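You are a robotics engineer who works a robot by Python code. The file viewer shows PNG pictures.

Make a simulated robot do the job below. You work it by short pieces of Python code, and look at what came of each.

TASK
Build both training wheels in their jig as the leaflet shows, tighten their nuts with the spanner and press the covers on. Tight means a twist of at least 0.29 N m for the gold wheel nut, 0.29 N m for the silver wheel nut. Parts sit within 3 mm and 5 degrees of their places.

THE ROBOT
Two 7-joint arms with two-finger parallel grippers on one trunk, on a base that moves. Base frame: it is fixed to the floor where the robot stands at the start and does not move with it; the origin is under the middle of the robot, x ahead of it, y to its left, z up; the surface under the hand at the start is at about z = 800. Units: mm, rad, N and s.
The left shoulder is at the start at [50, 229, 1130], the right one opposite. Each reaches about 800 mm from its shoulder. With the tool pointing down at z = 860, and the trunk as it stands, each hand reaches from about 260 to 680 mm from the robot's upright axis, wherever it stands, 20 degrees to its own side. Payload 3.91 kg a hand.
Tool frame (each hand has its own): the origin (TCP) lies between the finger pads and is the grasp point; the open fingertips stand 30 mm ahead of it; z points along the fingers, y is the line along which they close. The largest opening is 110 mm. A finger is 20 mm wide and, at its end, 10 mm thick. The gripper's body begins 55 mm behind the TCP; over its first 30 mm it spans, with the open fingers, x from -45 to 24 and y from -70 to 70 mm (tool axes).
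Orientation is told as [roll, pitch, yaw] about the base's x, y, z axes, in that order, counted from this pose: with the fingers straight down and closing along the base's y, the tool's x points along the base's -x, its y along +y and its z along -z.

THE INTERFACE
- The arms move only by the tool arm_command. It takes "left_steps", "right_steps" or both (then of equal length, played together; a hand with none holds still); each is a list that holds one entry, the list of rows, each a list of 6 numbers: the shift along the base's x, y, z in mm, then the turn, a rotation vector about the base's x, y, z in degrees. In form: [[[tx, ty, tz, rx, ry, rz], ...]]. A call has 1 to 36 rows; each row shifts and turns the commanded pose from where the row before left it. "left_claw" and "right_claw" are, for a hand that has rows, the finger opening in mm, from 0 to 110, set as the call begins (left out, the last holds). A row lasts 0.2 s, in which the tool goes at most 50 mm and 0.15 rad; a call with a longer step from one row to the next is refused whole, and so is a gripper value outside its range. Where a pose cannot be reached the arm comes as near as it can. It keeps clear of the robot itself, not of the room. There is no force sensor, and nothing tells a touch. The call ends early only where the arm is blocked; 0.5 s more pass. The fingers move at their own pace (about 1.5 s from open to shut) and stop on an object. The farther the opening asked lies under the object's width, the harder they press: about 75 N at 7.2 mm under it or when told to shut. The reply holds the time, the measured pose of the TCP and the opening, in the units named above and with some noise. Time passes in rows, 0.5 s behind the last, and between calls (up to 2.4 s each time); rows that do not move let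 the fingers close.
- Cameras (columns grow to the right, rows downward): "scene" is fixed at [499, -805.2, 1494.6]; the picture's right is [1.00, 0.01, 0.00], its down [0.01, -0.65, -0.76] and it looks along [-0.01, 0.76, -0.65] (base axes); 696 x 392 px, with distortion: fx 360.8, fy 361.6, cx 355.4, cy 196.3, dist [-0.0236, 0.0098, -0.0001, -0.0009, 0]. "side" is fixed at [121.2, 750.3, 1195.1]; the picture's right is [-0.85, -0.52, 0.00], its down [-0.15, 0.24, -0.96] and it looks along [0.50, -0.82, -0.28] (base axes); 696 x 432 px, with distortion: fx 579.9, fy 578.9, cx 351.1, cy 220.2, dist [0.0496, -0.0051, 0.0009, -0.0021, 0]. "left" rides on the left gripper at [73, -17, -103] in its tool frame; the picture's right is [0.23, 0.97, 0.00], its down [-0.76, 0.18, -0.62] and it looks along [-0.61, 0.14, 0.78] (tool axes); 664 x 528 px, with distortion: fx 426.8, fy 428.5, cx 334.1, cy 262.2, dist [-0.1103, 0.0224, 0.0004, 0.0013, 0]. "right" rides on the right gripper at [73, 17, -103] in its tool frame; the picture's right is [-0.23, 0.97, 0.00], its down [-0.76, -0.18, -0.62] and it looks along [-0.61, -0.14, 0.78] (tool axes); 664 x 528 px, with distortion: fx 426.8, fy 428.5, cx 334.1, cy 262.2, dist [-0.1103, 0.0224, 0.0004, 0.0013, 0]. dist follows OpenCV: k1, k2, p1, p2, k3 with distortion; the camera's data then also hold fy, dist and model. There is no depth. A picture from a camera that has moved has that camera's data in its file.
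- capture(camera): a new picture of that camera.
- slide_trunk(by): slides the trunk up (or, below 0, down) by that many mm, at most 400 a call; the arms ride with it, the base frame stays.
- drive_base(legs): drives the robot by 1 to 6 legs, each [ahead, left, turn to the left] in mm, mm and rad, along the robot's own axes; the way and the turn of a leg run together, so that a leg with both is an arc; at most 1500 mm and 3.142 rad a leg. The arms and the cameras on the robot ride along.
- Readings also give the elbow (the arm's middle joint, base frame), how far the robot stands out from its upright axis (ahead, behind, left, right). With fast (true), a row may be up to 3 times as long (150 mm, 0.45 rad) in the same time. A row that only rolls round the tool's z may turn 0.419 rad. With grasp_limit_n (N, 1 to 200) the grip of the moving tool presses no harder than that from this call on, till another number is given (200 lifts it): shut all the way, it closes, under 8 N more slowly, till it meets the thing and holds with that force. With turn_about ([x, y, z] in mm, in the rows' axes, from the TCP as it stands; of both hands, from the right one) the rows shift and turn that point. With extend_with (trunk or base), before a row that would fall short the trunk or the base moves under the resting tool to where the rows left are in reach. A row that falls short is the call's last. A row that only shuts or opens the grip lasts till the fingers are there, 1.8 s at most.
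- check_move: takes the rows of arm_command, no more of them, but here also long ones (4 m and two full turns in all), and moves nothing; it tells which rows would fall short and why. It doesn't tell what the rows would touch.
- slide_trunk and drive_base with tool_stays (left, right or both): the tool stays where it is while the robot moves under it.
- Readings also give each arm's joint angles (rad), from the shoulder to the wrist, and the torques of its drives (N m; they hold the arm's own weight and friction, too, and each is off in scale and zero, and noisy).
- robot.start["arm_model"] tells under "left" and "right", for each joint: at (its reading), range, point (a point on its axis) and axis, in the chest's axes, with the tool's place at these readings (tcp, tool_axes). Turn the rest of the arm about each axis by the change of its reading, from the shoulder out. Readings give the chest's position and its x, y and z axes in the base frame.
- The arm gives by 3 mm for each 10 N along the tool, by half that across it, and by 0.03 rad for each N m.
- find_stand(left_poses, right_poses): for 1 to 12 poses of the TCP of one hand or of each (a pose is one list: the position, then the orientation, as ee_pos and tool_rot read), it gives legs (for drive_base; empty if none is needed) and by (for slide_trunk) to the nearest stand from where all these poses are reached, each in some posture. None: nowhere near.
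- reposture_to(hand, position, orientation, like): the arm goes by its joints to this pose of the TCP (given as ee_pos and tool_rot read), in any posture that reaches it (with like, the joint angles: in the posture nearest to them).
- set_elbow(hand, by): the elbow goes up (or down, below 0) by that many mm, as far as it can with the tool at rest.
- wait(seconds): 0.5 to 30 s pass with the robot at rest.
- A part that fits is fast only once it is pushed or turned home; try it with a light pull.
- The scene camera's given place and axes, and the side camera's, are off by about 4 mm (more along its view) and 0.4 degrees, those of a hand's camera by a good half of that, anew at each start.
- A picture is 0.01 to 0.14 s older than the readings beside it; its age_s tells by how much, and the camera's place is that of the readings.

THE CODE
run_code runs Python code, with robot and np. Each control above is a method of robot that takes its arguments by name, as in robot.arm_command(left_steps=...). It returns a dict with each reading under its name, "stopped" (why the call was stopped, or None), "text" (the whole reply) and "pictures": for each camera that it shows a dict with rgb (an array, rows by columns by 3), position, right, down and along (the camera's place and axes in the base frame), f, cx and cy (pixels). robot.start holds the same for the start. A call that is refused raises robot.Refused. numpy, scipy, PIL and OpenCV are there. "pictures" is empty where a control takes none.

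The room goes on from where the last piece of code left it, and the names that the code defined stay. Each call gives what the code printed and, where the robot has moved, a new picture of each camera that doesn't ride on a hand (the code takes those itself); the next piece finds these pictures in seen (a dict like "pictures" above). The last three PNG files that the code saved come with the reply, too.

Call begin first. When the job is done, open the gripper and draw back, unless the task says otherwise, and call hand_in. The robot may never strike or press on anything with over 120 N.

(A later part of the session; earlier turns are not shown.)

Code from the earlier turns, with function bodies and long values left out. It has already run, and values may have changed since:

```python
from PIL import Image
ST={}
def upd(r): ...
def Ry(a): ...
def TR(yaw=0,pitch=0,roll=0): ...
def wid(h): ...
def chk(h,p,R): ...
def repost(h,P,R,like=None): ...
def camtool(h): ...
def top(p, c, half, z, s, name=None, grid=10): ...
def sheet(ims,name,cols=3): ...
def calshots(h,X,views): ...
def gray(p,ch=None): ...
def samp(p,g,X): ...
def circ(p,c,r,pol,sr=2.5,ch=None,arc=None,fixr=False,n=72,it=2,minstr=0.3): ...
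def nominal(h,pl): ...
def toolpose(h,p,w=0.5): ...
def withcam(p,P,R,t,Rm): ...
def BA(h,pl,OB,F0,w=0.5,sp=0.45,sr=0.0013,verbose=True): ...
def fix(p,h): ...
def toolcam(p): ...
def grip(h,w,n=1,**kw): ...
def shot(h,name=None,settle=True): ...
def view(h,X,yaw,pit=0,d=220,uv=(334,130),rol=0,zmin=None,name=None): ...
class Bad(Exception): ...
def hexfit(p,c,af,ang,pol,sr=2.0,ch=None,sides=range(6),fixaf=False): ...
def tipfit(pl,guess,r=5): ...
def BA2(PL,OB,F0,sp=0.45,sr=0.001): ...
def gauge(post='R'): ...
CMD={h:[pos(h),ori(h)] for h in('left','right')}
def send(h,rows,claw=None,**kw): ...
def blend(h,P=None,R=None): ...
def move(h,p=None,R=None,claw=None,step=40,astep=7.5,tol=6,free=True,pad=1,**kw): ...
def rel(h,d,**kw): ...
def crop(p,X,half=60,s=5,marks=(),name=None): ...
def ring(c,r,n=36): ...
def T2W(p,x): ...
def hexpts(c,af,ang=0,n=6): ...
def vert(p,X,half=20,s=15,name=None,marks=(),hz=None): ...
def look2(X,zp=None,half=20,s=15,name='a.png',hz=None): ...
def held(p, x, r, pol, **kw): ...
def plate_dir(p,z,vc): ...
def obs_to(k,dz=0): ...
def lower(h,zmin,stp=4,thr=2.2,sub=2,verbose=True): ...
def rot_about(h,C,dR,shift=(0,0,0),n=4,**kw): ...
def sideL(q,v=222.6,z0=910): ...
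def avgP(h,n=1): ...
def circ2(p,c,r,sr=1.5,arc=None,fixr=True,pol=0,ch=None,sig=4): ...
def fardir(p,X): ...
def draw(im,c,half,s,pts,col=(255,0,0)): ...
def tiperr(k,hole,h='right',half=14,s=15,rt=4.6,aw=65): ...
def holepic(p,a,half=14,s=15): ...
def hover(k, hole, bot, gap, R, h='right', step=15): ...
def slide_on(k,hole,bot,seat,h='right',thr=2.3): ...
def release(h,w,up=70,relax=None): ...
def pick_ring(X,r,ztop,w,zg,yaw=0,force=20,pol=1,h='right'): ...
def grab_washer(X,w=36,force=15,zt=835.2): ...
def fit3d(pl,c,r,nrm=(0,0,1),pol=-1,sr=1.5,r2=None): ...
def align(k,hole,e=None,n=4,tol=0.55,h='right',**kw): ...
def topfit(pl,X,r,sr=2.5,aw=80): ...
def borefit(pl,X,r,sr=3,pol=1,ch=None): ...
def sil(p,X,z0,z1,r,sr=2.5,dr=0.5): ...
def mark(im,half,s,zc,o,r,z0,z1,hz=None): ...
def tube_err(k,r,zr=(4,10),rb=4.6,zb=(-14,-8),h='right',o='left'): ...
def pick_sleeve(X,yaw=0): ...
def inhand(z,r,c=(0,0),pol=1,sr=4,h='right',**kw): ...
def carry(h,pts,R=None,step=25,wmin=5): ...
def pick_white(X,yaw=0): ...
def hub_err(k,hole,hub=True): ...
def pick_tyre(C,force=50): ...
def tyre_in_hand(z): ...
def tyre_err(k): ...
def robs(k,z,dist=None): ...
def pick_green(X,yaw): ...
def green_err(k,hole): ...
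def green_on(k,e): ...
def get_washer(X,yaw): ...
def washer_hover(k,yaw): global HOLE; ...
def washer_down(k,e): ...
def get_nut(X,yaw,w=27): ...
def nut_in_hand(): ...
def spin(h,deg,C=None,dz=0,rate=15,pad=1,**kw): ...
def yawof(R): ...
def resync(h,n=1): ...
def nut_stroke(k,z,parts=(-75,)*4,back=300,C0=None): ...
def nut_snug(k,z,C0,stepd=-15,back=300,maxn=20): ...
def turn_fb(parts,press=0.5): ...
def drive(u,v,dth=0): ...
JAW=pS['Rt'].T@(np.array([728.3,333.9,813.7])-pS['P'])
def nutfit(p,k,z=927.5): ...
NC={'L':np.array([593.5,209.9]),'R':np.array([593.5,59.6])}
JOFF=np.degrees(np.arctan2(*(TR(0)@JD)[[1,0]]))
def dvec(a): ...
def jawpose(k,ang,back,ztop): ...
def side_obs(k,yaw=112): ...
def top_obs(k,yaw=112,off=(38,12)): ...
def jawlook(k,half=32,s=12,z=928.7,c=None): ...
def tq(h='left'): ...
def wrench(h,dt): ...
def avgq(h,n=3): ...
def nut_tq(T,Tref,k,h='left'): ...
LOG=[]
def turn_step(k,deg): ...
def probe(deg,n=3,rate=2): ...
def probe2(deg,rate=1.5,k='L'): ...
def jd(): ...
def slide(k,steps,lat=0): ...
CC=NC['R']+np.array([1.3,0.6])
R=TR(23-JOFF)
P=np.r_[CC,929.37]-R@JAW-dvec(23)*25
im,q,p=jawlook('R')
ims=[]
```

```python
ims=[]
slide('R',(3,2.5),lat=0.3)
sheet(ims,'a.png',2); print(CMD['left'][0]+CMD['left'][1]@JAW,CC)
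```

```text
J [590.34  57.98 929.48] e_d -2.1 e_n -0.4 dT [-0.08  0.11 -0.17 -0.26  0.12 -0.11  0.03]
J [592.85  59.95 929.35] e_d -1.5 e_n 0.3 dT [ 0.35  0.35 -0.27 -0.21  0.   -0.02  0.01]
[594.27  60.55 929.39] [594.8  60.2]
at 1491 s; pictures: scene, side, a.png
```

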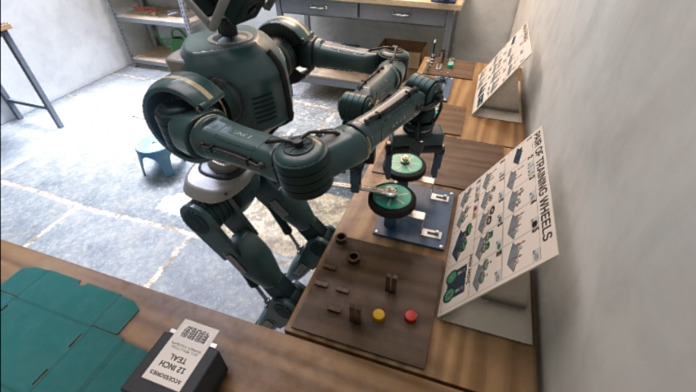

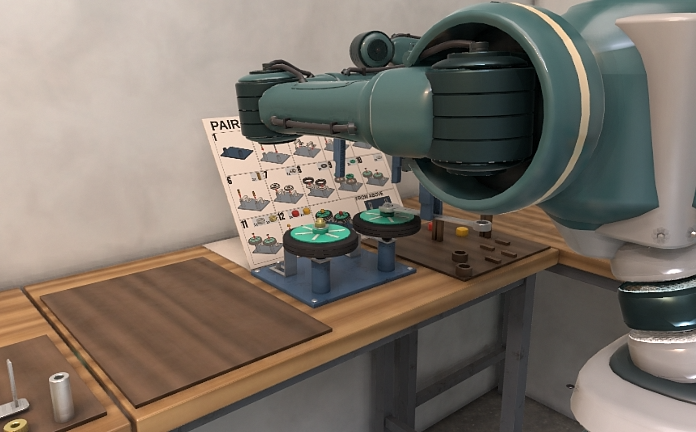

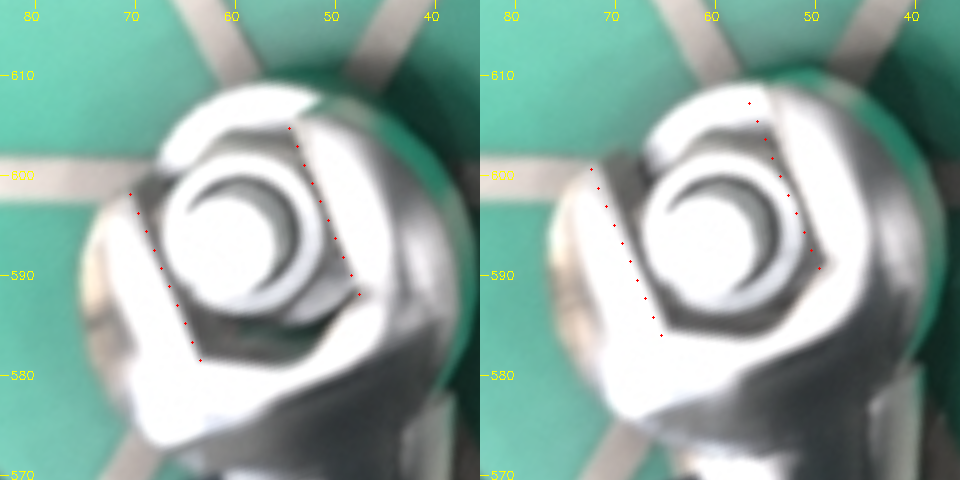

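```python
rel('left',jd()*0.4,free=False); CC=(CMD['left'][0]+CMD['left'][1]@JAW)[:2]
rel('right',[10,-55,10],step=20,claw=110)
Tb,sd,P,Y=avgq('left',3); Tb[6]=0.03; print(Tb)
ims=[]
for i in range(24):
    t=probe2(-3,rate=1.5,k='R')
    if i%6==1: ims.append(jawlook('R',half=24,s=9)[0])
    if LOG[-1][5][6]<-0.33 or min(t)<-0.8: break
ims.append(jawlook('R',half=24,s=9)[0])
sheet(ims,'a.png',3)
```

```text
[14.94 -0.39  7.57  0.34  0.07  0.02  0.03]
cmd 4.4 lag 0.07 0.11 dP [-2.82 -1.32  0.14] first [ 0.06  0.12 -0.16  0.05] then [ 0.23  0.03 -0.09  0.05] nut -0.04 0.01
cmd 1.4 lag 0.15 0.20 dP [-1.53 -2.04 -0.65] first [-0.5  -0.33 -0.14 -0.12] then [-0.73 -0.53  0.    0.  ] nut -0.06 0.19
cmd -1.6 lag 0.11 0.07 dP [-2.01 -2.02 -0.28] first [-0.35 -0.34 -0.1  -0.11] then [-0.16 -0.37 -0.09 -0.01] nut -0.13 0.06
cmd -4.6 lag -0.04 -0.10 dP [-0.76 -0.98 -0.45] first [-0.91 -0.46 -0.16 -0.08] then [-0.7  -0.5  -0.12 -0.02] nut -0.07 -0.05
cmd -7.6 lag 0.15 0.16 dP [-2.16 -1.35 -0.57] first [-0.85 -0.36 -0.02 -0.14] then [-0.67 -0.47  0.07 -0.07] nut -0.17 -0.01
cmd -10.6 lag 0.23 0.24 dP [-1.11 -1.14 -0.06] first [-0.29 -0.18  0.13 -0.21] then [-0.12 -0.26  0.25 -0.1 ] nut -0.12 0.09
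cmd -13.6 lag 0.13 0.13 dP [-0.65 -1.52 -0.16] first [-0.7  -0.45  0.05 -0.14] then [-0.54 -0.63  0.13 -0.06] nut -0.04 0.06
cmd -16.6 lag 0.16 0.15 dP [-1.83 -0.82 -0.42] first [-0.04  0.1   0.06 -0.13] then [ 0.5  -0.07  0.14 -0.01] nut -0.21 -0.12
cmd -19.6 lag 0.18 0.06 dP [-1.35 -0.76 -0.52] first [-0.48 -0.18  0.05 -0.19] then [-0.22 -0.23  0.13 -0.07] nut -0.28 0.00
cmd -22.6 lag 0.02 -0.14 dP [-1.62 -0.12 -0.45] first [-0.52 -0.43  0.26 -0.14] then [-0.42 -0.6   0.11 -0.03] nut -0.25 -0.23
cmd -25.6 lag -0.01 0.08 dP [-1.36 -0.73 -0.56] first [-0.13 -0.38  0.   -0.1 ] then [-0.32 -0.3   0.14 -0.04] nut -0.15 0.03
cmd -28.6 lag -0.05 -0.04 dP [-1.56 -1.26  0.  ] first [ 0.03 -0.07  0.05 -0.13] then [-0.06 -0.18  0.1  -0.04] nut -0.18 -0.05
cmd -31.6 lag 0.14 -0.10 dP [-0.99  0.28 -0.43] first [-0.28 -0.5   0.1  -0.08] then [-0.26 -0.5   0.06  0.  ] nut -0.26 -0.08
cmd -34.6 lag 0.16 0.09 dP [-1.64 -1.07 -0.42] first [-0.28 -0.5   0.28 -0.15] then [-0.11 -0.41  0.38 -0.05] nut -0.09 0.10
cmd -37.6 lag 0.24 0.26 dP [-2.07 -1.38 -0.18] first [ 0.1   0.05  0.16 -0.17] then [ 0.44  0.01  0.2  -0.07] nut -0.23 -0.13
cmd -40.6 lag 0.09 0.10 dP [-1.7  -1.77 -0.23] first [ 0.18 -0.05  0.14 -0.17] then [ 0.18 -0.04  0.28 -0.11] nut -0.05 0.05
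cmd -43.6 lag 0.17 0.17 dP [-0.29 -0.43  0.35] first [-0.43 -0.3   0.4  -0.23] then [ 0.   -0.26  0.29 -0.08] nut -0.34 -0.19
cmd -46.6 lag 0.13 0.05 dP [-1.37 -0.82 -0.46] first [ 0.19  0.18  0.22 -0.24] then [ 0.06  0.06  0.15 -0.13] nut -0.30 -0.07
cmd -49.6 lag 0.15 0.08 dP [-0.94 -0.22  0.26] first [ 0.67  0.15  0.15 -0.22] then [ 1.07  0.44  0.05 -0.17] nut -0.19 -0.08
cmd -52.6 lag 0.23 0.20 dP [-1.7  -1.91 -0.67] first [ 0.85  0.09  0.24 -0.24] then [ 0.7   0.11  0.25 -0.11] nut -0.19 0.05
cmd -55.6 lag 0.14 0.04 dP [-1.04 -1.03 -0.79] first [-0.34 -0.22  0.45 -0.18] then [-0.36 -0.27  0.49 -0.08] nut -0.25 -0.09
cmd -58.6 lag 0.04 -0.17 dP [-1.5  -0.9  -0.45] first [-0.36 -0.17  0.37 -0.13] then [ 0.22 -0.18  0.3  -0.07] nut -0.27 -0.12
cmd -61.6 lag 0.12 0.13 dP [-1.64 -0.88  0.2 ] first [ 0.51 -0.01  0.35 -0.22] then [ 0.77  0.12  0.42 -0.13] nut -0.08 0.11
cmd -64.6 lag 0.20 -0.06 dP [-2.27 -0.65  0.01] first [ 0.28  0.24  0.14 -0.24] then [ 0.62  0.15  0.25 -0.17] nut -0.21 -0.10
at 1524 s; pictures: scene, side, a.png
```

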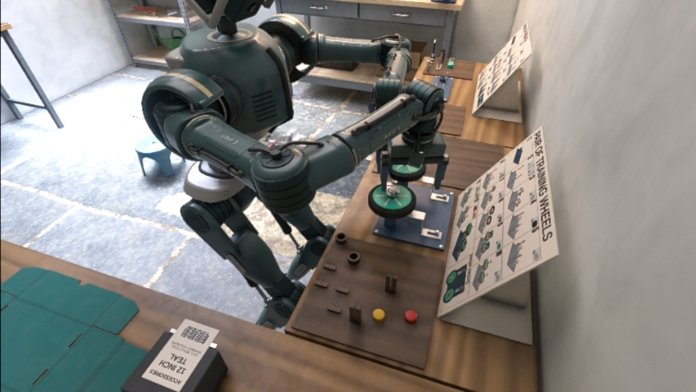

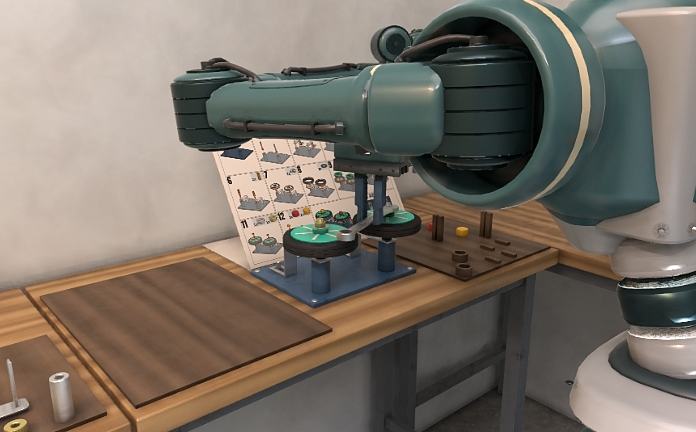

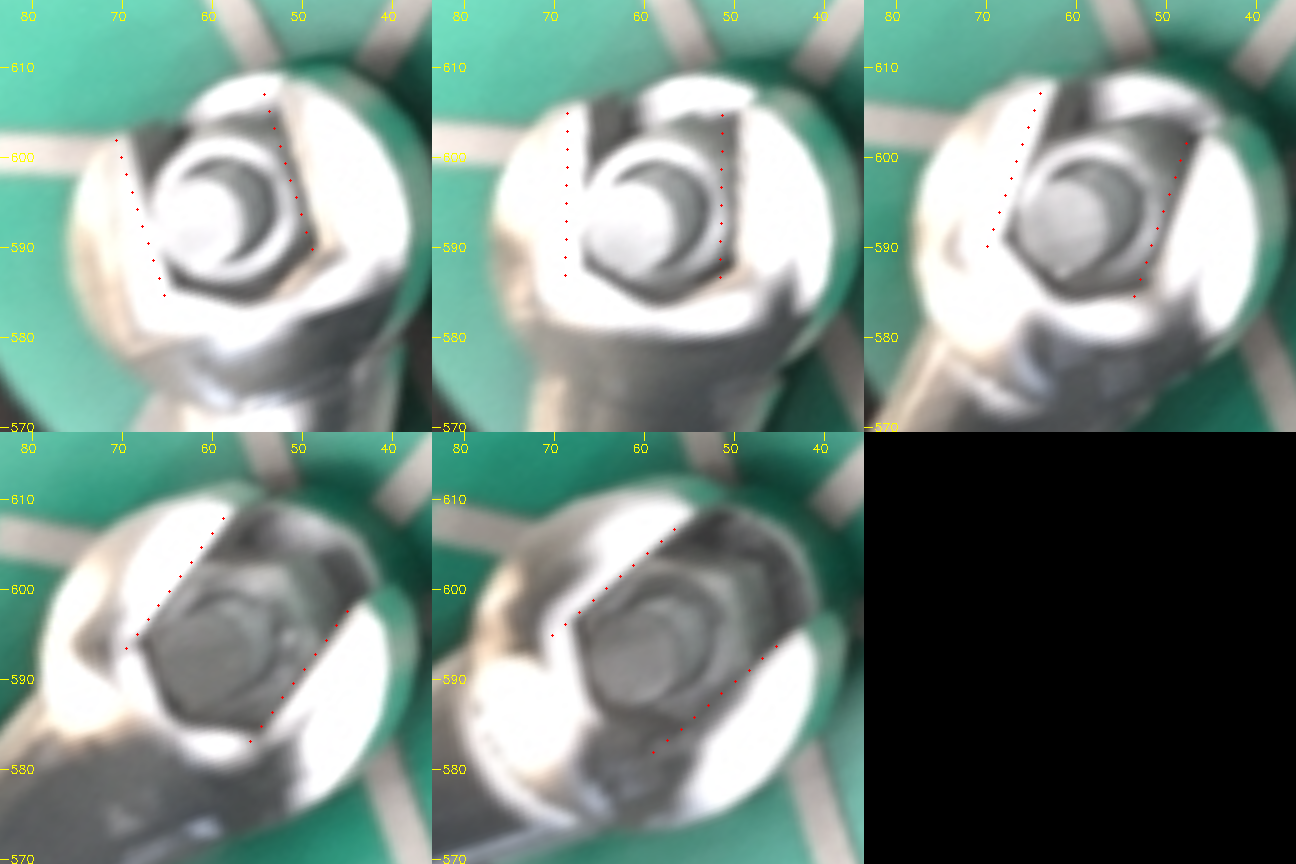

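```python
stop=False
for i in range(3):
    t=probe2(-3,rate=1.5,k='R')
    if LOG[-1][5][6]<-0.33 or min(t)<-0.8: stop=True; break
if not stop:
    yl=yawof(CMD['left'][1]); spin('left',5,C=CC,rate=1.7)
    rel('left',-jd()*25,step=3,free=False)
    spin('left',60,C=CC,rate=7)
    P,R=top_obs('R'); move('right',P,R,claw=100,step=20,pad=2)
    print(CMD['left'][0]+CMD['left'][1]@JAW)
    rel('left',jd()*6,step=3,free=False)
    upd(robot.wait(seconds=0.5))
    im,q,p=jawlook('R'); Image.fromarray(im).save('a.png'); print(yawof(CMD['left'][1])+JOFF,T2W(p,JAW),tq('left'),p['P']-CMD['left'][0])
```

```text
cmd -67.6 lag -0.07 -0.16 dP [-1.05 -0.55 -1.37] first [ 0.72  0.01  0.32 -0.23] then [ 0.61  0.19  0.08 -0.1 ] nut -0.15 -0.01
cmd -70.6 lag 0.01 -0.11 dP [-1.63 -0.3  -0.12] first [ 0.49 -0.13  0.06 -0.19] then [ 0.13 -0.1   0.04 -0.04] nut -0.15 -0.03
cmd -73.6 lag 0.09 -0.01 dP [-1.71 -0.76 -1.06] first [-0.04 -0.24 -0.03 -0.13] then [ 0.   -0.11  0.04  0.01] nut -0.19 -0.00
[569.83  57.62 929.39]
7.073303433444533 [575.14  58.08 929.24] [14.15 -0.46  7.58  0.78  0.03  0.05  0.07] [-0.58 -0.09  0.02]
at 1535 s; pictures: scene, side, a.png
```

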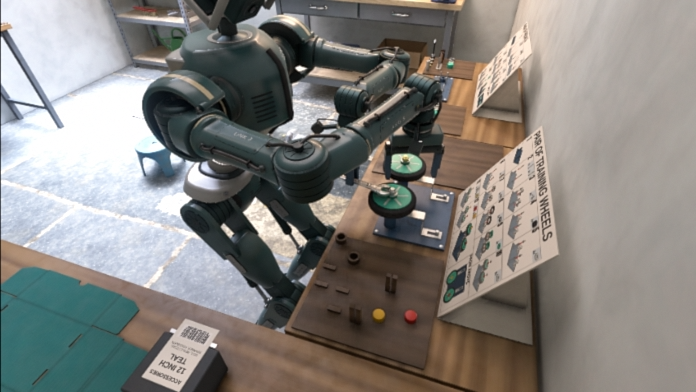

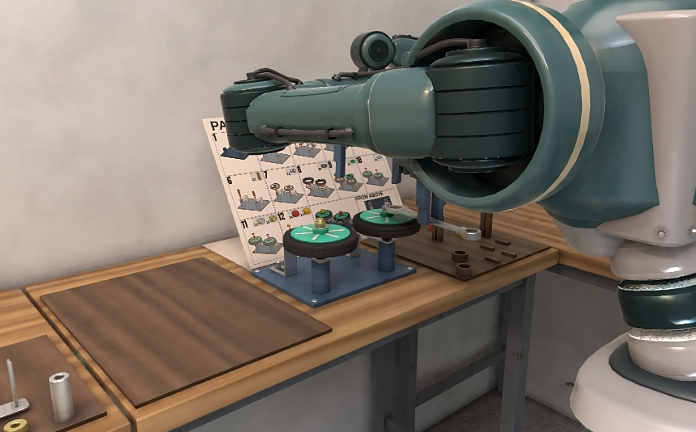

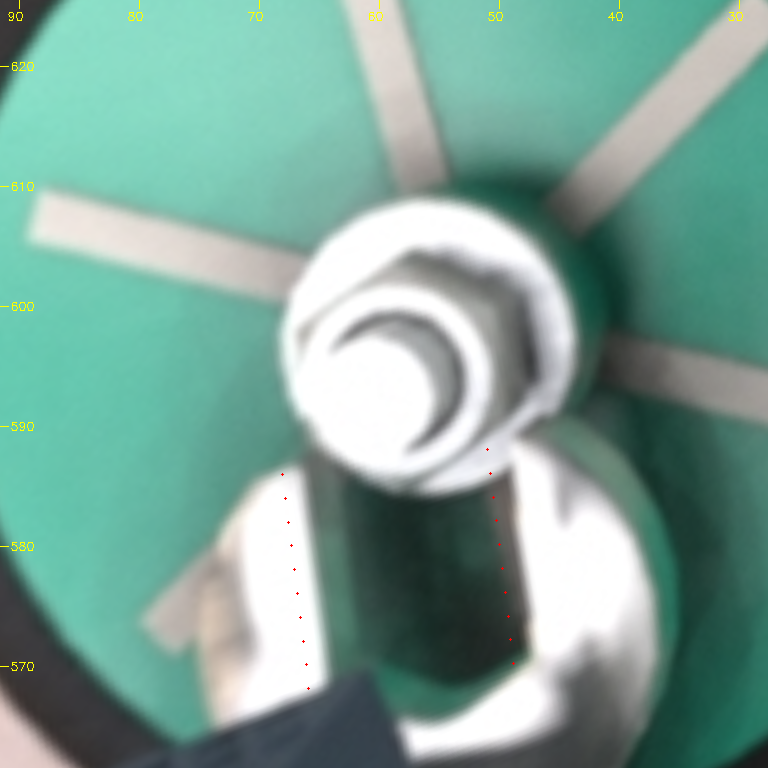

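```python
T0=tq('left').copy(); ims=[]
ok=slide('R',(4,4,3,3),lat=0.3)
if ok: slide('R',(2.5,2))
sheet(ims,'a.png',3); print(CMD['left'][0]+CMD['left'][1]@JAW,CC)
```

```text
J [578.74  57.85 928.8 ] e_d -1.0 e_n -0.8 dT [ 0.24  0.21 -0.25 -0.01  0.07 -0.11 -0.02]
J [582.31  58.   928.31] e_d -1.5 e_n -1.5 dT [ 0.38  0.23 -0.01 -0.34  0.03  0.06 -0.07]
J [585.18  58.89 927.68] e_d -1.5 e_n -0.7 dT [ 0.4   0.21 -0.57 -0.17  0.2  -0.06 -0.05]
J [588.    59.41 929.03] e_d -1.6 e_n -0.4 dT [ 0.15 -0.24 -0.23  0.2   0.08 -0.07  0.03]
J [590.65  59.74 929.28] e_d -1.4 e_n -0.4 dT [ 0.68  0.24 -0.19 -0.13  0.03 -0.06 -0.02]
J [592.61  60.02 928.91] e_d -1.5 e_n -0.5 dT [ 0.61  0.36  0.05 -0.16  0.07 -0.05 -0.03]
[594.11  60.94 929.39] [594.64  60.7 ]
at 1543 s; pictures: scene, side, a.png
```

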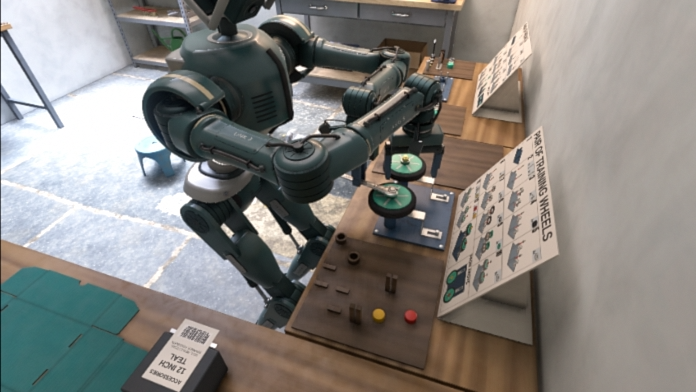

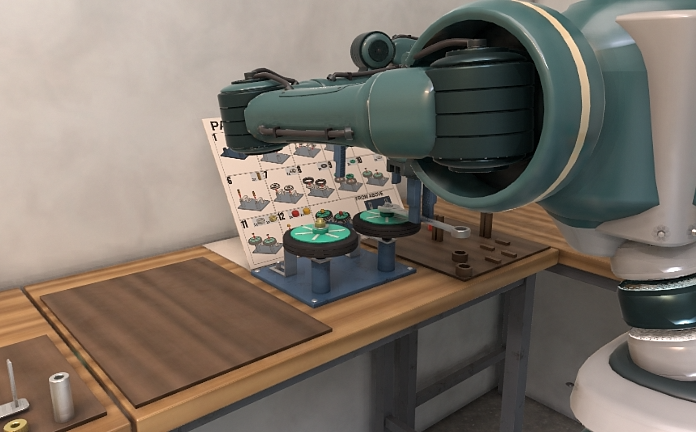

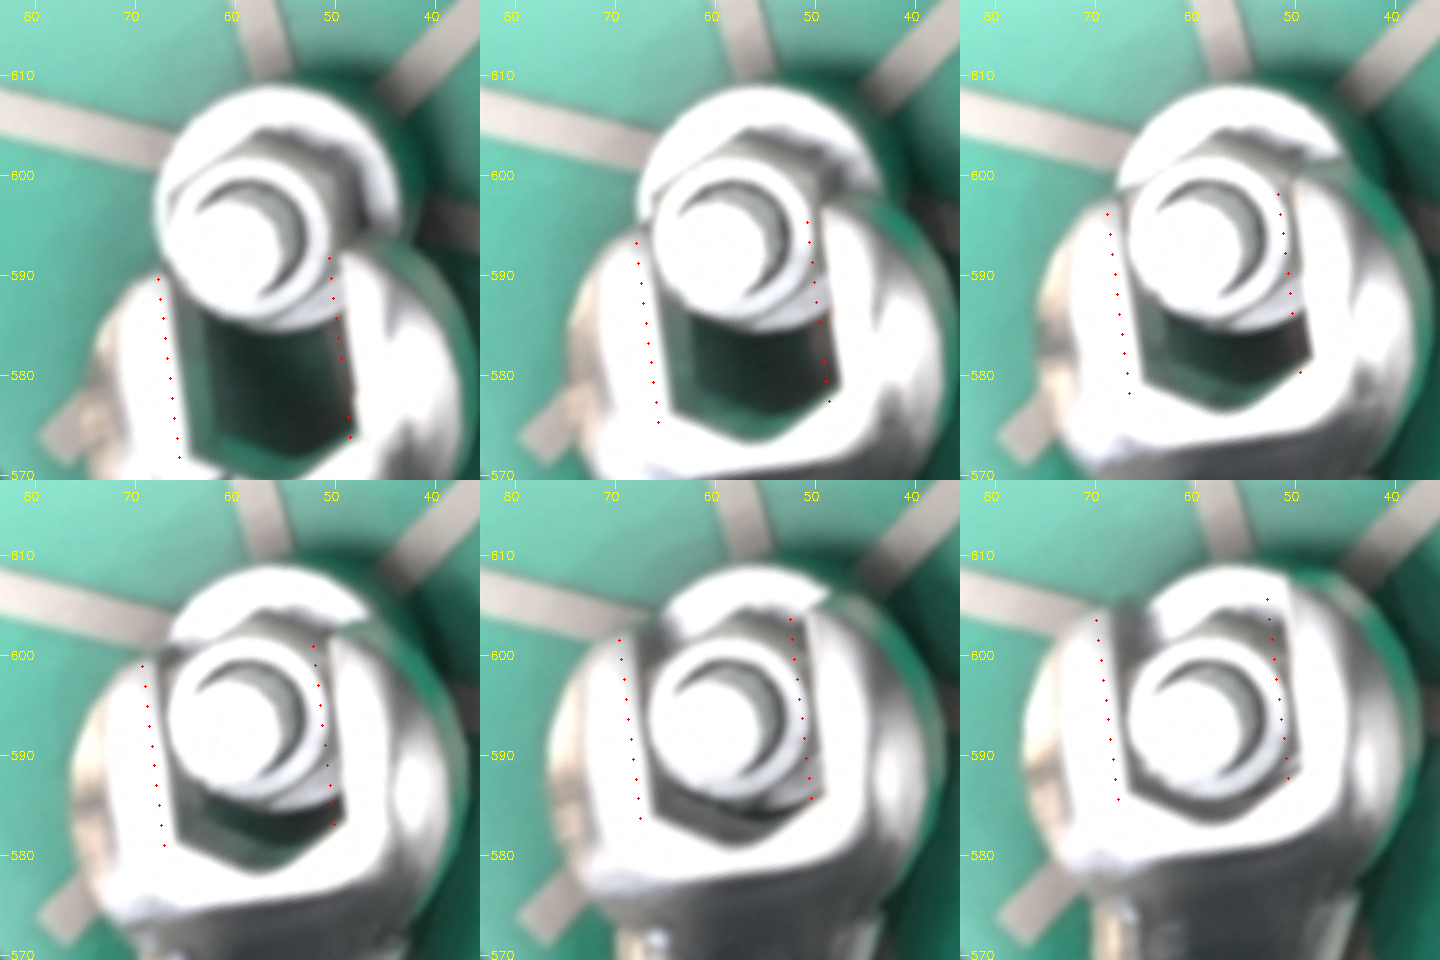

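```python
rel('left',jd()*0.5,free=False); CC=(CMD['left'][0]+CMD['left'][1]@JAW)[:2]
rel('right',[10,-55,10],step=20,claw=110)
Tb,sd,P,Y=avgq('left',3); Tb[6]=0.03; print(Tb)
ims=[]
for i in range(26):
    t=probe2(-2.5,rate=1.25,k='R')
    if i%6==1: ims.append(jawlook('R',half=24,s=9)[0])
    if LOG[-1][5][6]<-0.33 or min(t)<-0.8: break
ims.append(jawlook('R',half=24,s=9)[0])
sheet(ims,'a.png',3)
```

```text
[14.83 -0.55  7.55  0.66  0.06  0.03  0.03]
cmd -11.1 lag -0.13 -0.13 dP [-0.65 -1.03 -0.52] first [ 0.07 -0.09  0.1  -0.02] then [-0.07 -0.01  0.08 -0.06] nut 0.05 -0.10
cmd -13.6 lag 0.08 0.05 dP [-1.71 -2.41 -0.03] first [ 0.27  0.07 -0.29 -0.07] then [ 0.01 -0.   -0.16  0.01] nut -0.16 0.05
cmd -16.1 lag 0.06 -0.01 dP [-2.22 -0.9  -0.52] first [ 0.22 -0.04 -0.12 -0.09] then [-0.27  0.03 -0.21 -0.04] nut -0.27 0.01
cmd -18.6 lag 0.15 0.13 dP [-1.92 -1.86  0.2 ] first [-0.94 -0.53 -0.18 -0.08] then [-0.84 -0.61  0.   -0.03] nut -0.15 -0.02
cmd -21.1 lag 0.07 -0.07 dP [-1.88 -0.8   0.53] first [-0.71 -0.79 -0.11 -0.09] then [-0.79 -0.75 -0.01 -0.02] nut -0.33 -0.17
cmd -23.6 lag 0.17 0.06 dP [-1.15 -1.49  0.85] first [-0.49 -0.78  0.19 -0.24] then [-0.64 -0.66  0.32 -0.14] nut -0.10 -0.05
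cmd -26.1 lag 0.20 -0.08 dP [-1.92 -1.44  0.01] first [-1.07 -0.74 -0.01 -0.11] then [-0.64 -0.65  0.05 -0.05] nut -0.05 -0.06
cmd -28.6 lag 0.01 -0.16 dP [-1.37 -0.97 -0.41] first [-1.19 -0.53 -0.04 -0.19] then [-0.91 -0.55  0.12 -0.1 ] nut -0.44 -0.25
cmd -31.1 lag 0.45 0.28 dP [-1.9  -2.37 -0.64] first [-0.66 -0.61  0.06 -0.21] then [-0.84 -0.53  0.2  -0.09] nut -0.36 -0.19
cmd -33.6 lag 0.31 0.11 dP [-0.88 -0.75 -0.28] first [-0.92 -0.63 -0.12 -0.12] then [-0.88 -0.65 -0.02  0.  ] nut -0.30 -0.07
cmd -36.1 lag 0.17 0.13 dP [-2.32 -1.28  0.59] first [-0.83 -0.76 -0.1  -0.03] then [-1.05 -0.65 -0.07  0.04] nut -0.31 -0.24
cmd -38.6 lag 0.27 0.17 dP [-1.9  -1.04 -0.48] first [-0.19 -0.29 -0.31 -0.05] then [-0.26 -0.08 -0.27  0.04] nut -0.31 -0.21
cmd -41.1 lag 0.30 0.22 dP [-2.28 -0.6  -0.3 ] first [-0.16 -0.35 -0.09 -0.14] then [-0.44 -0.2   0.05 -0.07] nut -0.27 -0.14
cmd -43.6 lag 0.23 0.17 dP [-1.5  -1.8   0.37] first [-0.19 -0.37  0.18 -0.11] then [-0.43 -0.36  0.18 -0.04] nut -0.25 -0.18
cmd -46.1 lag 0.49 0.15 dP [-2.29 -0.75 -0.95] first [ 0.54  0.09 -0.3  -0.21] then [ 0.22 -0.19  0.13 -0.08] nut -0.40 -0.21
cmd -48.6 lag 0.07 -0.02 dP [-2.56 -0.83 -0.84] first [-0.26 -0.   -0.11 -0.24] then [ 0.07  0.12  0.07 -0.14] nut -0.36 -0.08
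cmd -51.1 lag -0.01 -0.04 dP [-1.32 -1.32  0.36] first [-0.14 -0.46  0.22 -0.13] then [-0.35 -0.36  0.38 -0.04] nut -0.29 -0.06
cmd -53.6 lag 0.14 0.03 dP [-1.12 -0.59  0.1 ] first [-0.54 -0.24  0.19 -0.22] then [-0.28 -0.37  0.29 -0.03] nut -0.48 -0.20
cmd -56.1 lag 0.24 0.08 dP [-1.27 -0.56 -0.25] first [ 0.26 -0.1   0.28 -0.3 ] then [ 0.41  0.15  0.19 -0.18] nut -0.36 -0.17
cmd -58.6 lag 0.04 -0.10 dP [-1.66 -0.07 -0.36] first [-0.45 -0.38  0.37 -0.2 ] then [-0.34 -0.27  0.4  -0.13] nut -0.39 -0.25
cmd -61.1 lag 0.88 0.70 dP [-2.1  -2.    1.48] first [-0.47 -0.89  0.11 -0.6 ] then [-0.3  -0.71  0.12 -0.43] nut -1.02 -0.75
at 1573 s; pictures: scene, side, a.png
```

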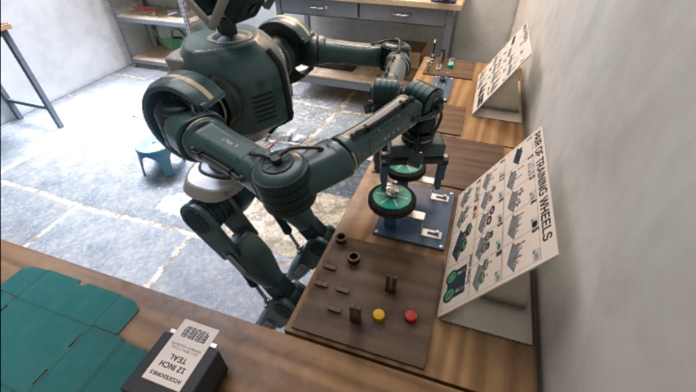

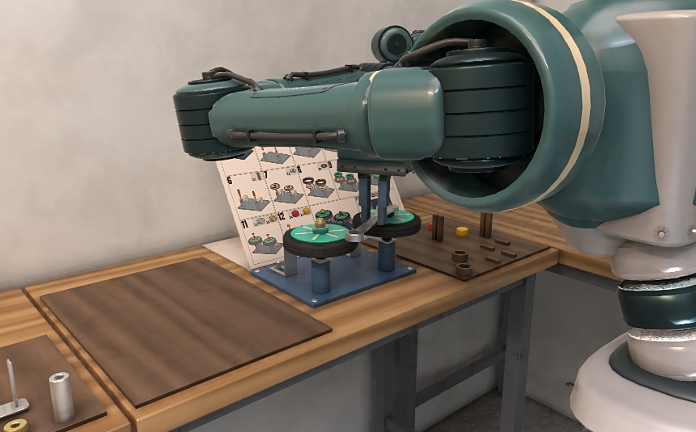

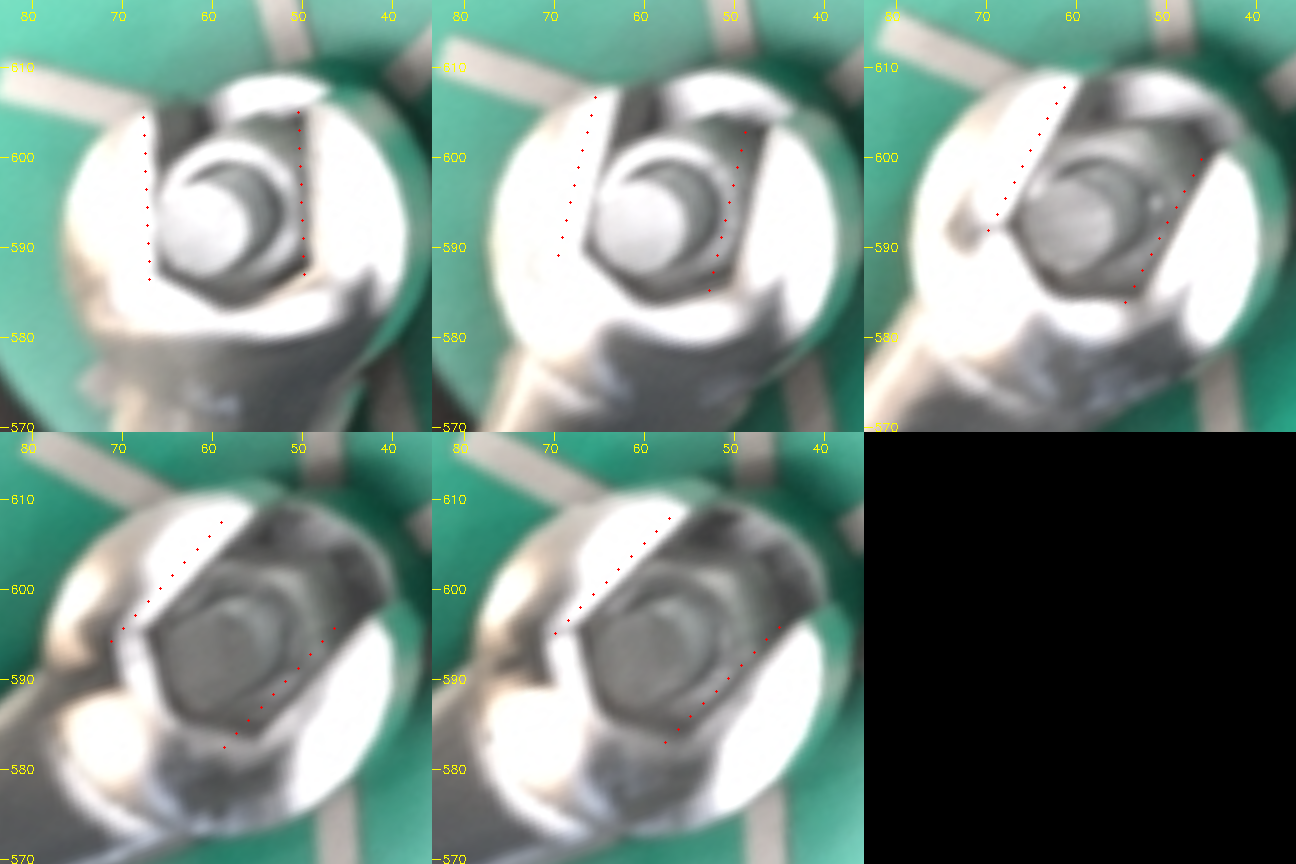

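```python
t=probe2(3,rate=1.5,k='R')
for a in (-1.5,-1,-0.6,-0.6):
    t=probe2(a,rate=1,k='R')
    if min(t)<-0.8: break
spin('left',5.5,C=CC,rate=1.5)
T0=tq('left').copy(); ims=[]
slide('R',(-5,-6,-6,-9))
rel('left',[0,0,40],step=8,free=False)
sheet(ims,'a.png',4)
```

```text
cmd -58.1 lag -0.17 -0.19 dP [-0.71 -0.51 -0.97] first [ 0.29 -0.08  0.13  0.04] then [-0.27 -0.17  0.19  0.  ] nut 0.13 0.00
cmd -59.6 lag 0.30 0.13 dP [-2.21 -1.03 -0.67] first [-0.33 -0.29  0.28 -0.22] then [-0.21 -0.3   0.13 -0.19] nut -0.40 -0.39
cmd -60.6 lag 0.50 0.31 dP [-1.44 -0.95 -0.21] first [-0.36 -0.51  0.   -0.41] then [-0.36 -0.49 -0.08 -0.32] nut -0.74 -0.57
cmd -61.2 lag 0.41 0.29 dP [-1.39 -0.9  -0.4 ] first [-0.18 -0.77  0.   -0.4 ] then [-0.75 -0.55 -0.13 -0.3 ] nut -0.73 -0.66
cmd -61.8 lag 0.55 0.40 dP [-1.6  -0.58  0.26] first [-0.28 -0.74 -0.04 -0.41] then [-0.4  -0.51  0.08 -0.4 ] nut -0.72 -0.72
J [589.77  63.06 929.7 ] e_d -0.0 e_n -1.7 dT [ 0.4  -0.36 -0.48 -0.17  0.19 -0.52 -0.11]
J [585.01  66.96 928.57] e_d -0.1 e_n -1.6 dT [ 0.14  0.23 -0.66 -0.19  0.17 -0.61 -0.12]
J [580.09  71.8  929.98] e_d -1.0 e_n -1.2 dT [ 0.77 -0.12 -0.49 -0.54  0.01 -0.64 -0.04]
J [573.21  76.81 929.46] e_d -0.5 e_n -1.9 dT [ 0.03  0.36 -0.59 -0.62  0.01 -0.66 -0.02]
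at 1587 s; pictures: scene, side, a.png
```

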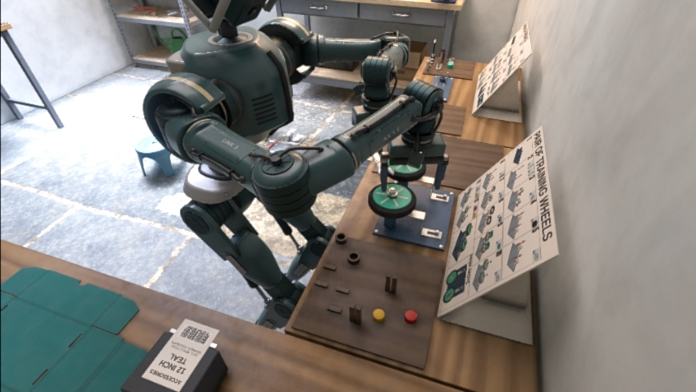

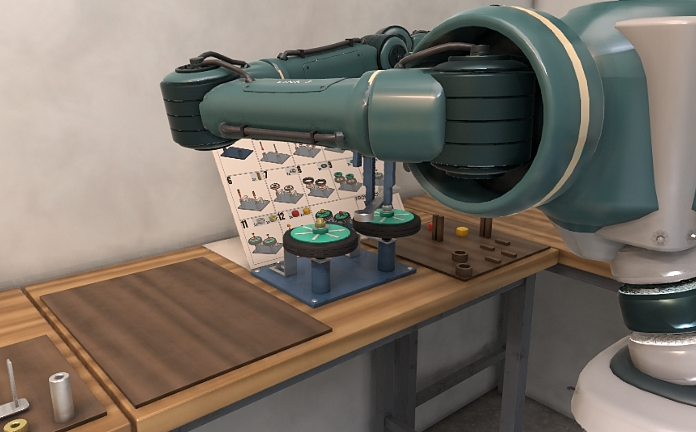

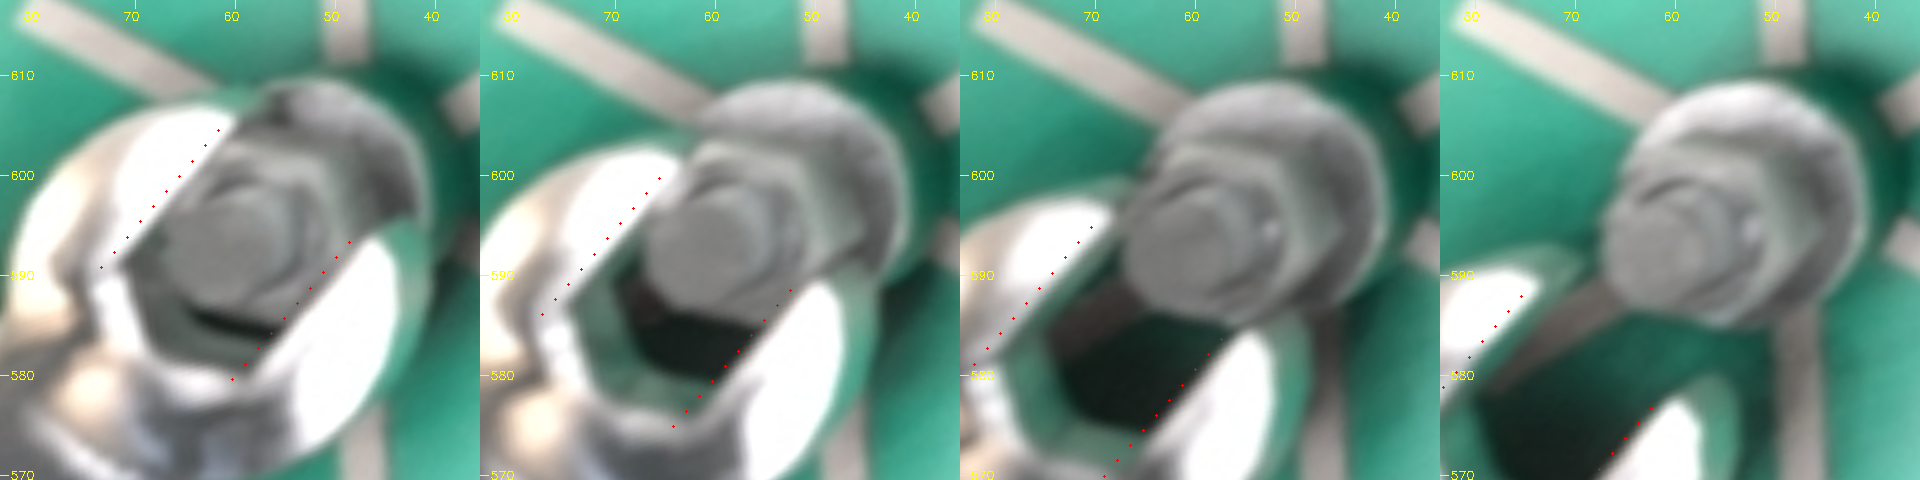

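```python
move('right',[600,-60,1030],TR(90,0),claw=40,step=25)
move('right',[480,-150,1030],TR(20,0),step=30)
move('left',[540,160,1020],step=20)
move('left',[560,290,1020],TR(-90),step=25)
print(wid('left'))
r=drive(150,242); print(r['stopped'] if r else None,ST['robot x, y, heading'],CMD['left'][0],CMD['right'][0])
r=drive(270,242); print(r['stopped'] if r else None,ST['robot x, y, heading'],CMD['left'][0],CMD['right'][0],wid('left'))
```

```text
16.8
base [151.7 244.4  -0. ] None
None [219.1, 186.9, -0.31] [ 557.67  425.08 1018.79] [ 477.61  -15.44 1029.77]
base [260.9 238.4  -0.2] None
None [321.7, 147.4, -0.313] [ 673.75  421.57 1019.3 ] [ 594.27  -18.4  1030.69] 16.4
at 1600 s; pictures: scene, side
```

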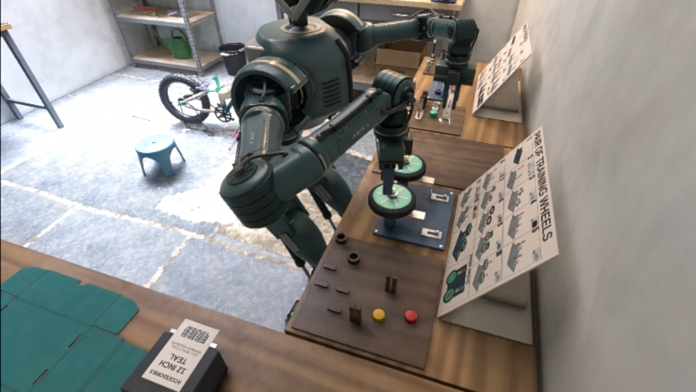

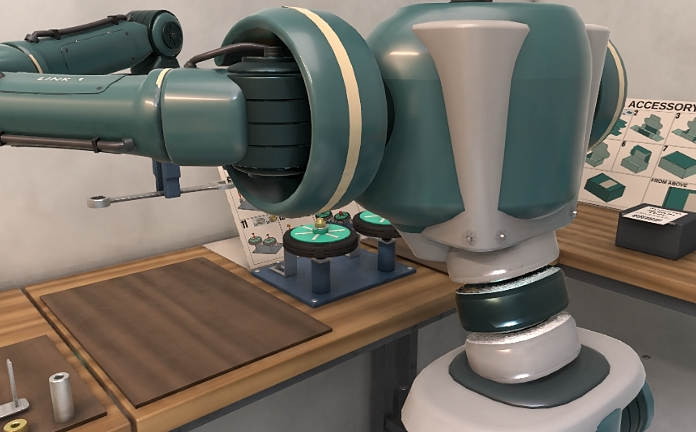

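```python
Rg=Ry(-8)@TR(-90); tip=np.array([902.5,424,803.3]); Pg=tip-30*Rg[:,2]; print(Pg,Rg[:,2])
print(chk('left',Pg+[0,0,60],Rg)); print(chk('left',Pg,Rg))
move('left',[800,424,950],Rg,step=25)
move('left',Pg+[-12,0,50],Rg,step=15)
p=shot('left'); Image.fromarray(np.ascontiguousarray(p['rgb'][::-1,::-1])).save('a.png')
top(p,np.array([890,450,0]),90,800,4,'b.png'); print(p['P']-CMD['left'][0],wid('left'))
```

```text
[898.32 424.   833.01] [ 0.14  0.   -0.99]
every row is in reach
every row is in reach
[ 0.97  0.33 -0.84] 16.4
at 1605 s; pictures: scene, side, a.png, b.png
```

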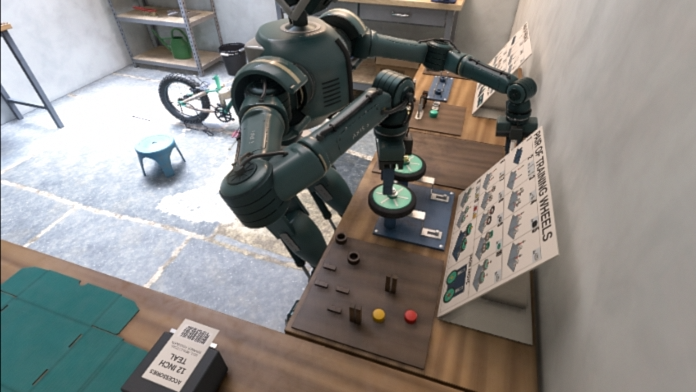

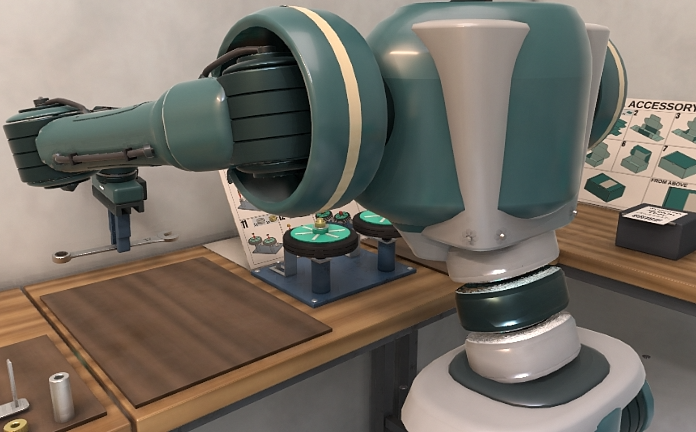

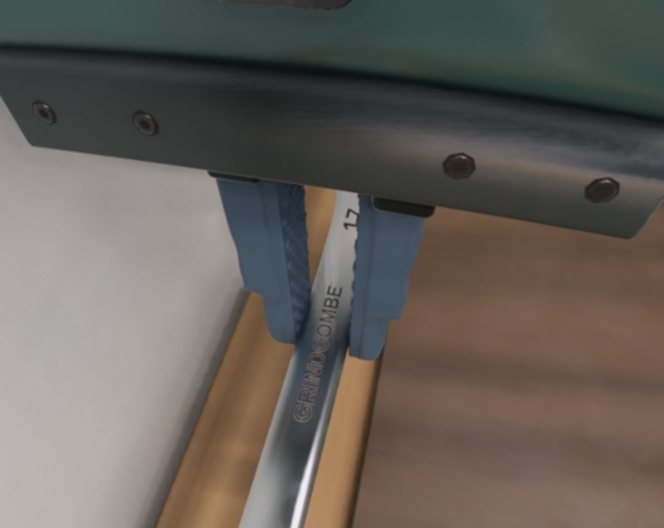

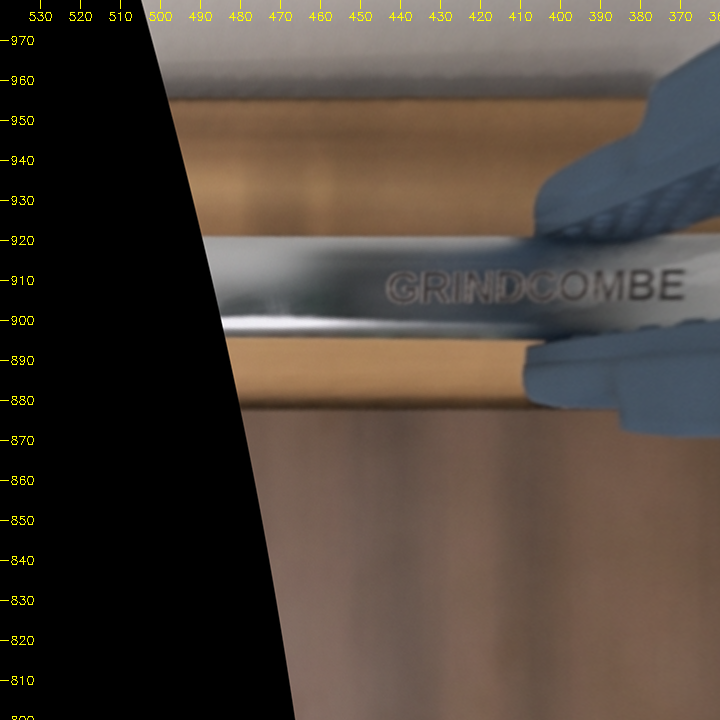

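```python
Pg[0]+=0.5
move('left',Pg+[0,0,14],Rg,step=8)
T0=tq('left').copy()
b=lower('left',Pg[2]+0.7,stp=3,thr=1.5); print(b,tq('left')-T0)
p=shot('left'); print(p['P'],p['P']+30*p['Rt'][:,2],tq('left')-T0); i1=np.ascontiguousarray(p['rgb'][::-1,::-1])
Image.fromarray(i1).save('a.png')
```

```text
z 844.8 [ 0.69 -0.63  1.01]
  z 841.3 [0.16 0.54 0.54]
  z 837.3 [ 0.93 -0.57 -0.52]
  z 834.9 [-0.32  0.29  0.08]
  z 833.8 [ 0.26 -0.04  0.05]
False [-0.56 -0.94  0.17 -0.1   0.06 -0.05  0.01]
[899.16 423.69 833.71] [903.32 423.69 804.  ] [-0.14 -0.97  0.01 -0.14  0.06 -0.14  0.01]
at 1611 s; pictures: scene, side, a.png
```

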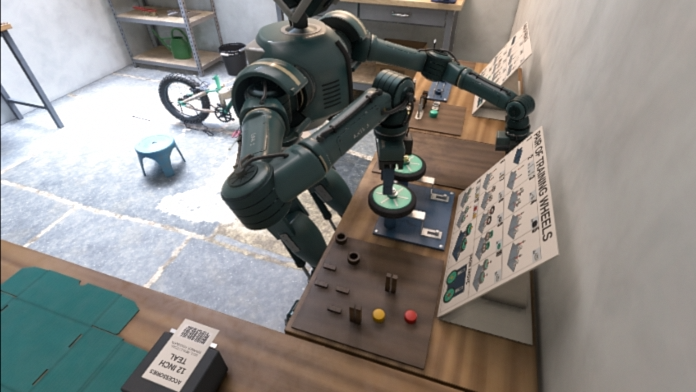

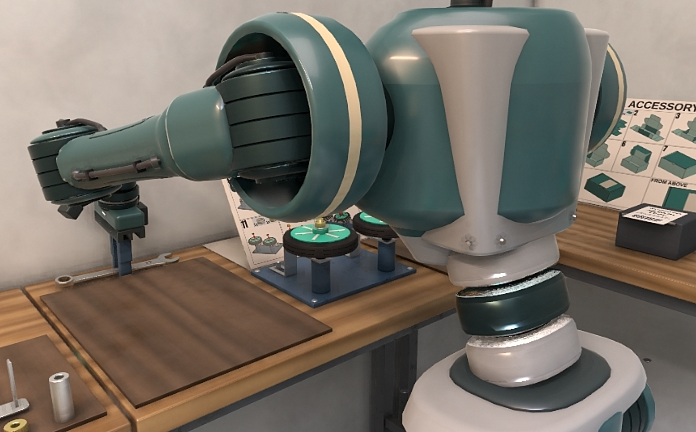

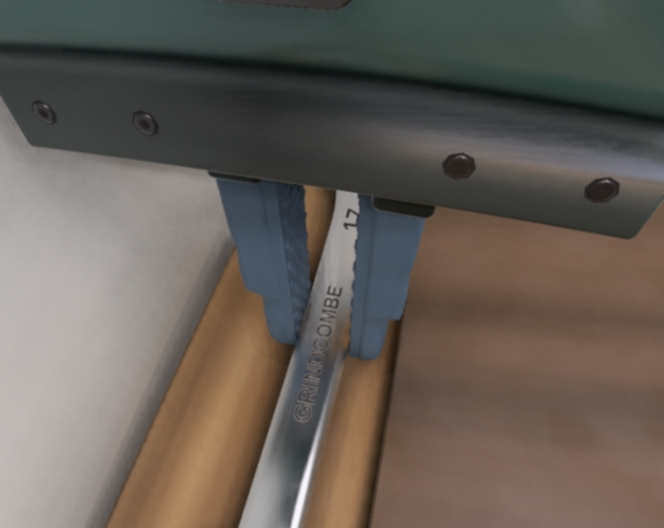

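```python
rel('left',[0,0,-1.0],free=False)
print(shot('left')['P'],tq('left')-T0)
grip('left',24,n=3); print(wid('left'))
rel('left',-Rg[:,2]*15,step=4); rel('left',[-15,0,45],step=12)
move('left',[830,390,930],Rg,claw=70,step=20)
p=shot('left'); top(p,np.array([890,424,0]),120,803,3,'b.png')
Image.fromarray(np.ascontiguousarray(p['rgb'][::-1,::-1])).save('a.png')
```

```text
[899.2  423.53 833.32] [-0.41 -0.51  0.17  0.03  0.09 -0.09  0.01]
23.3
at 1617 s; pictures: scene, side, b.png, a.png
```

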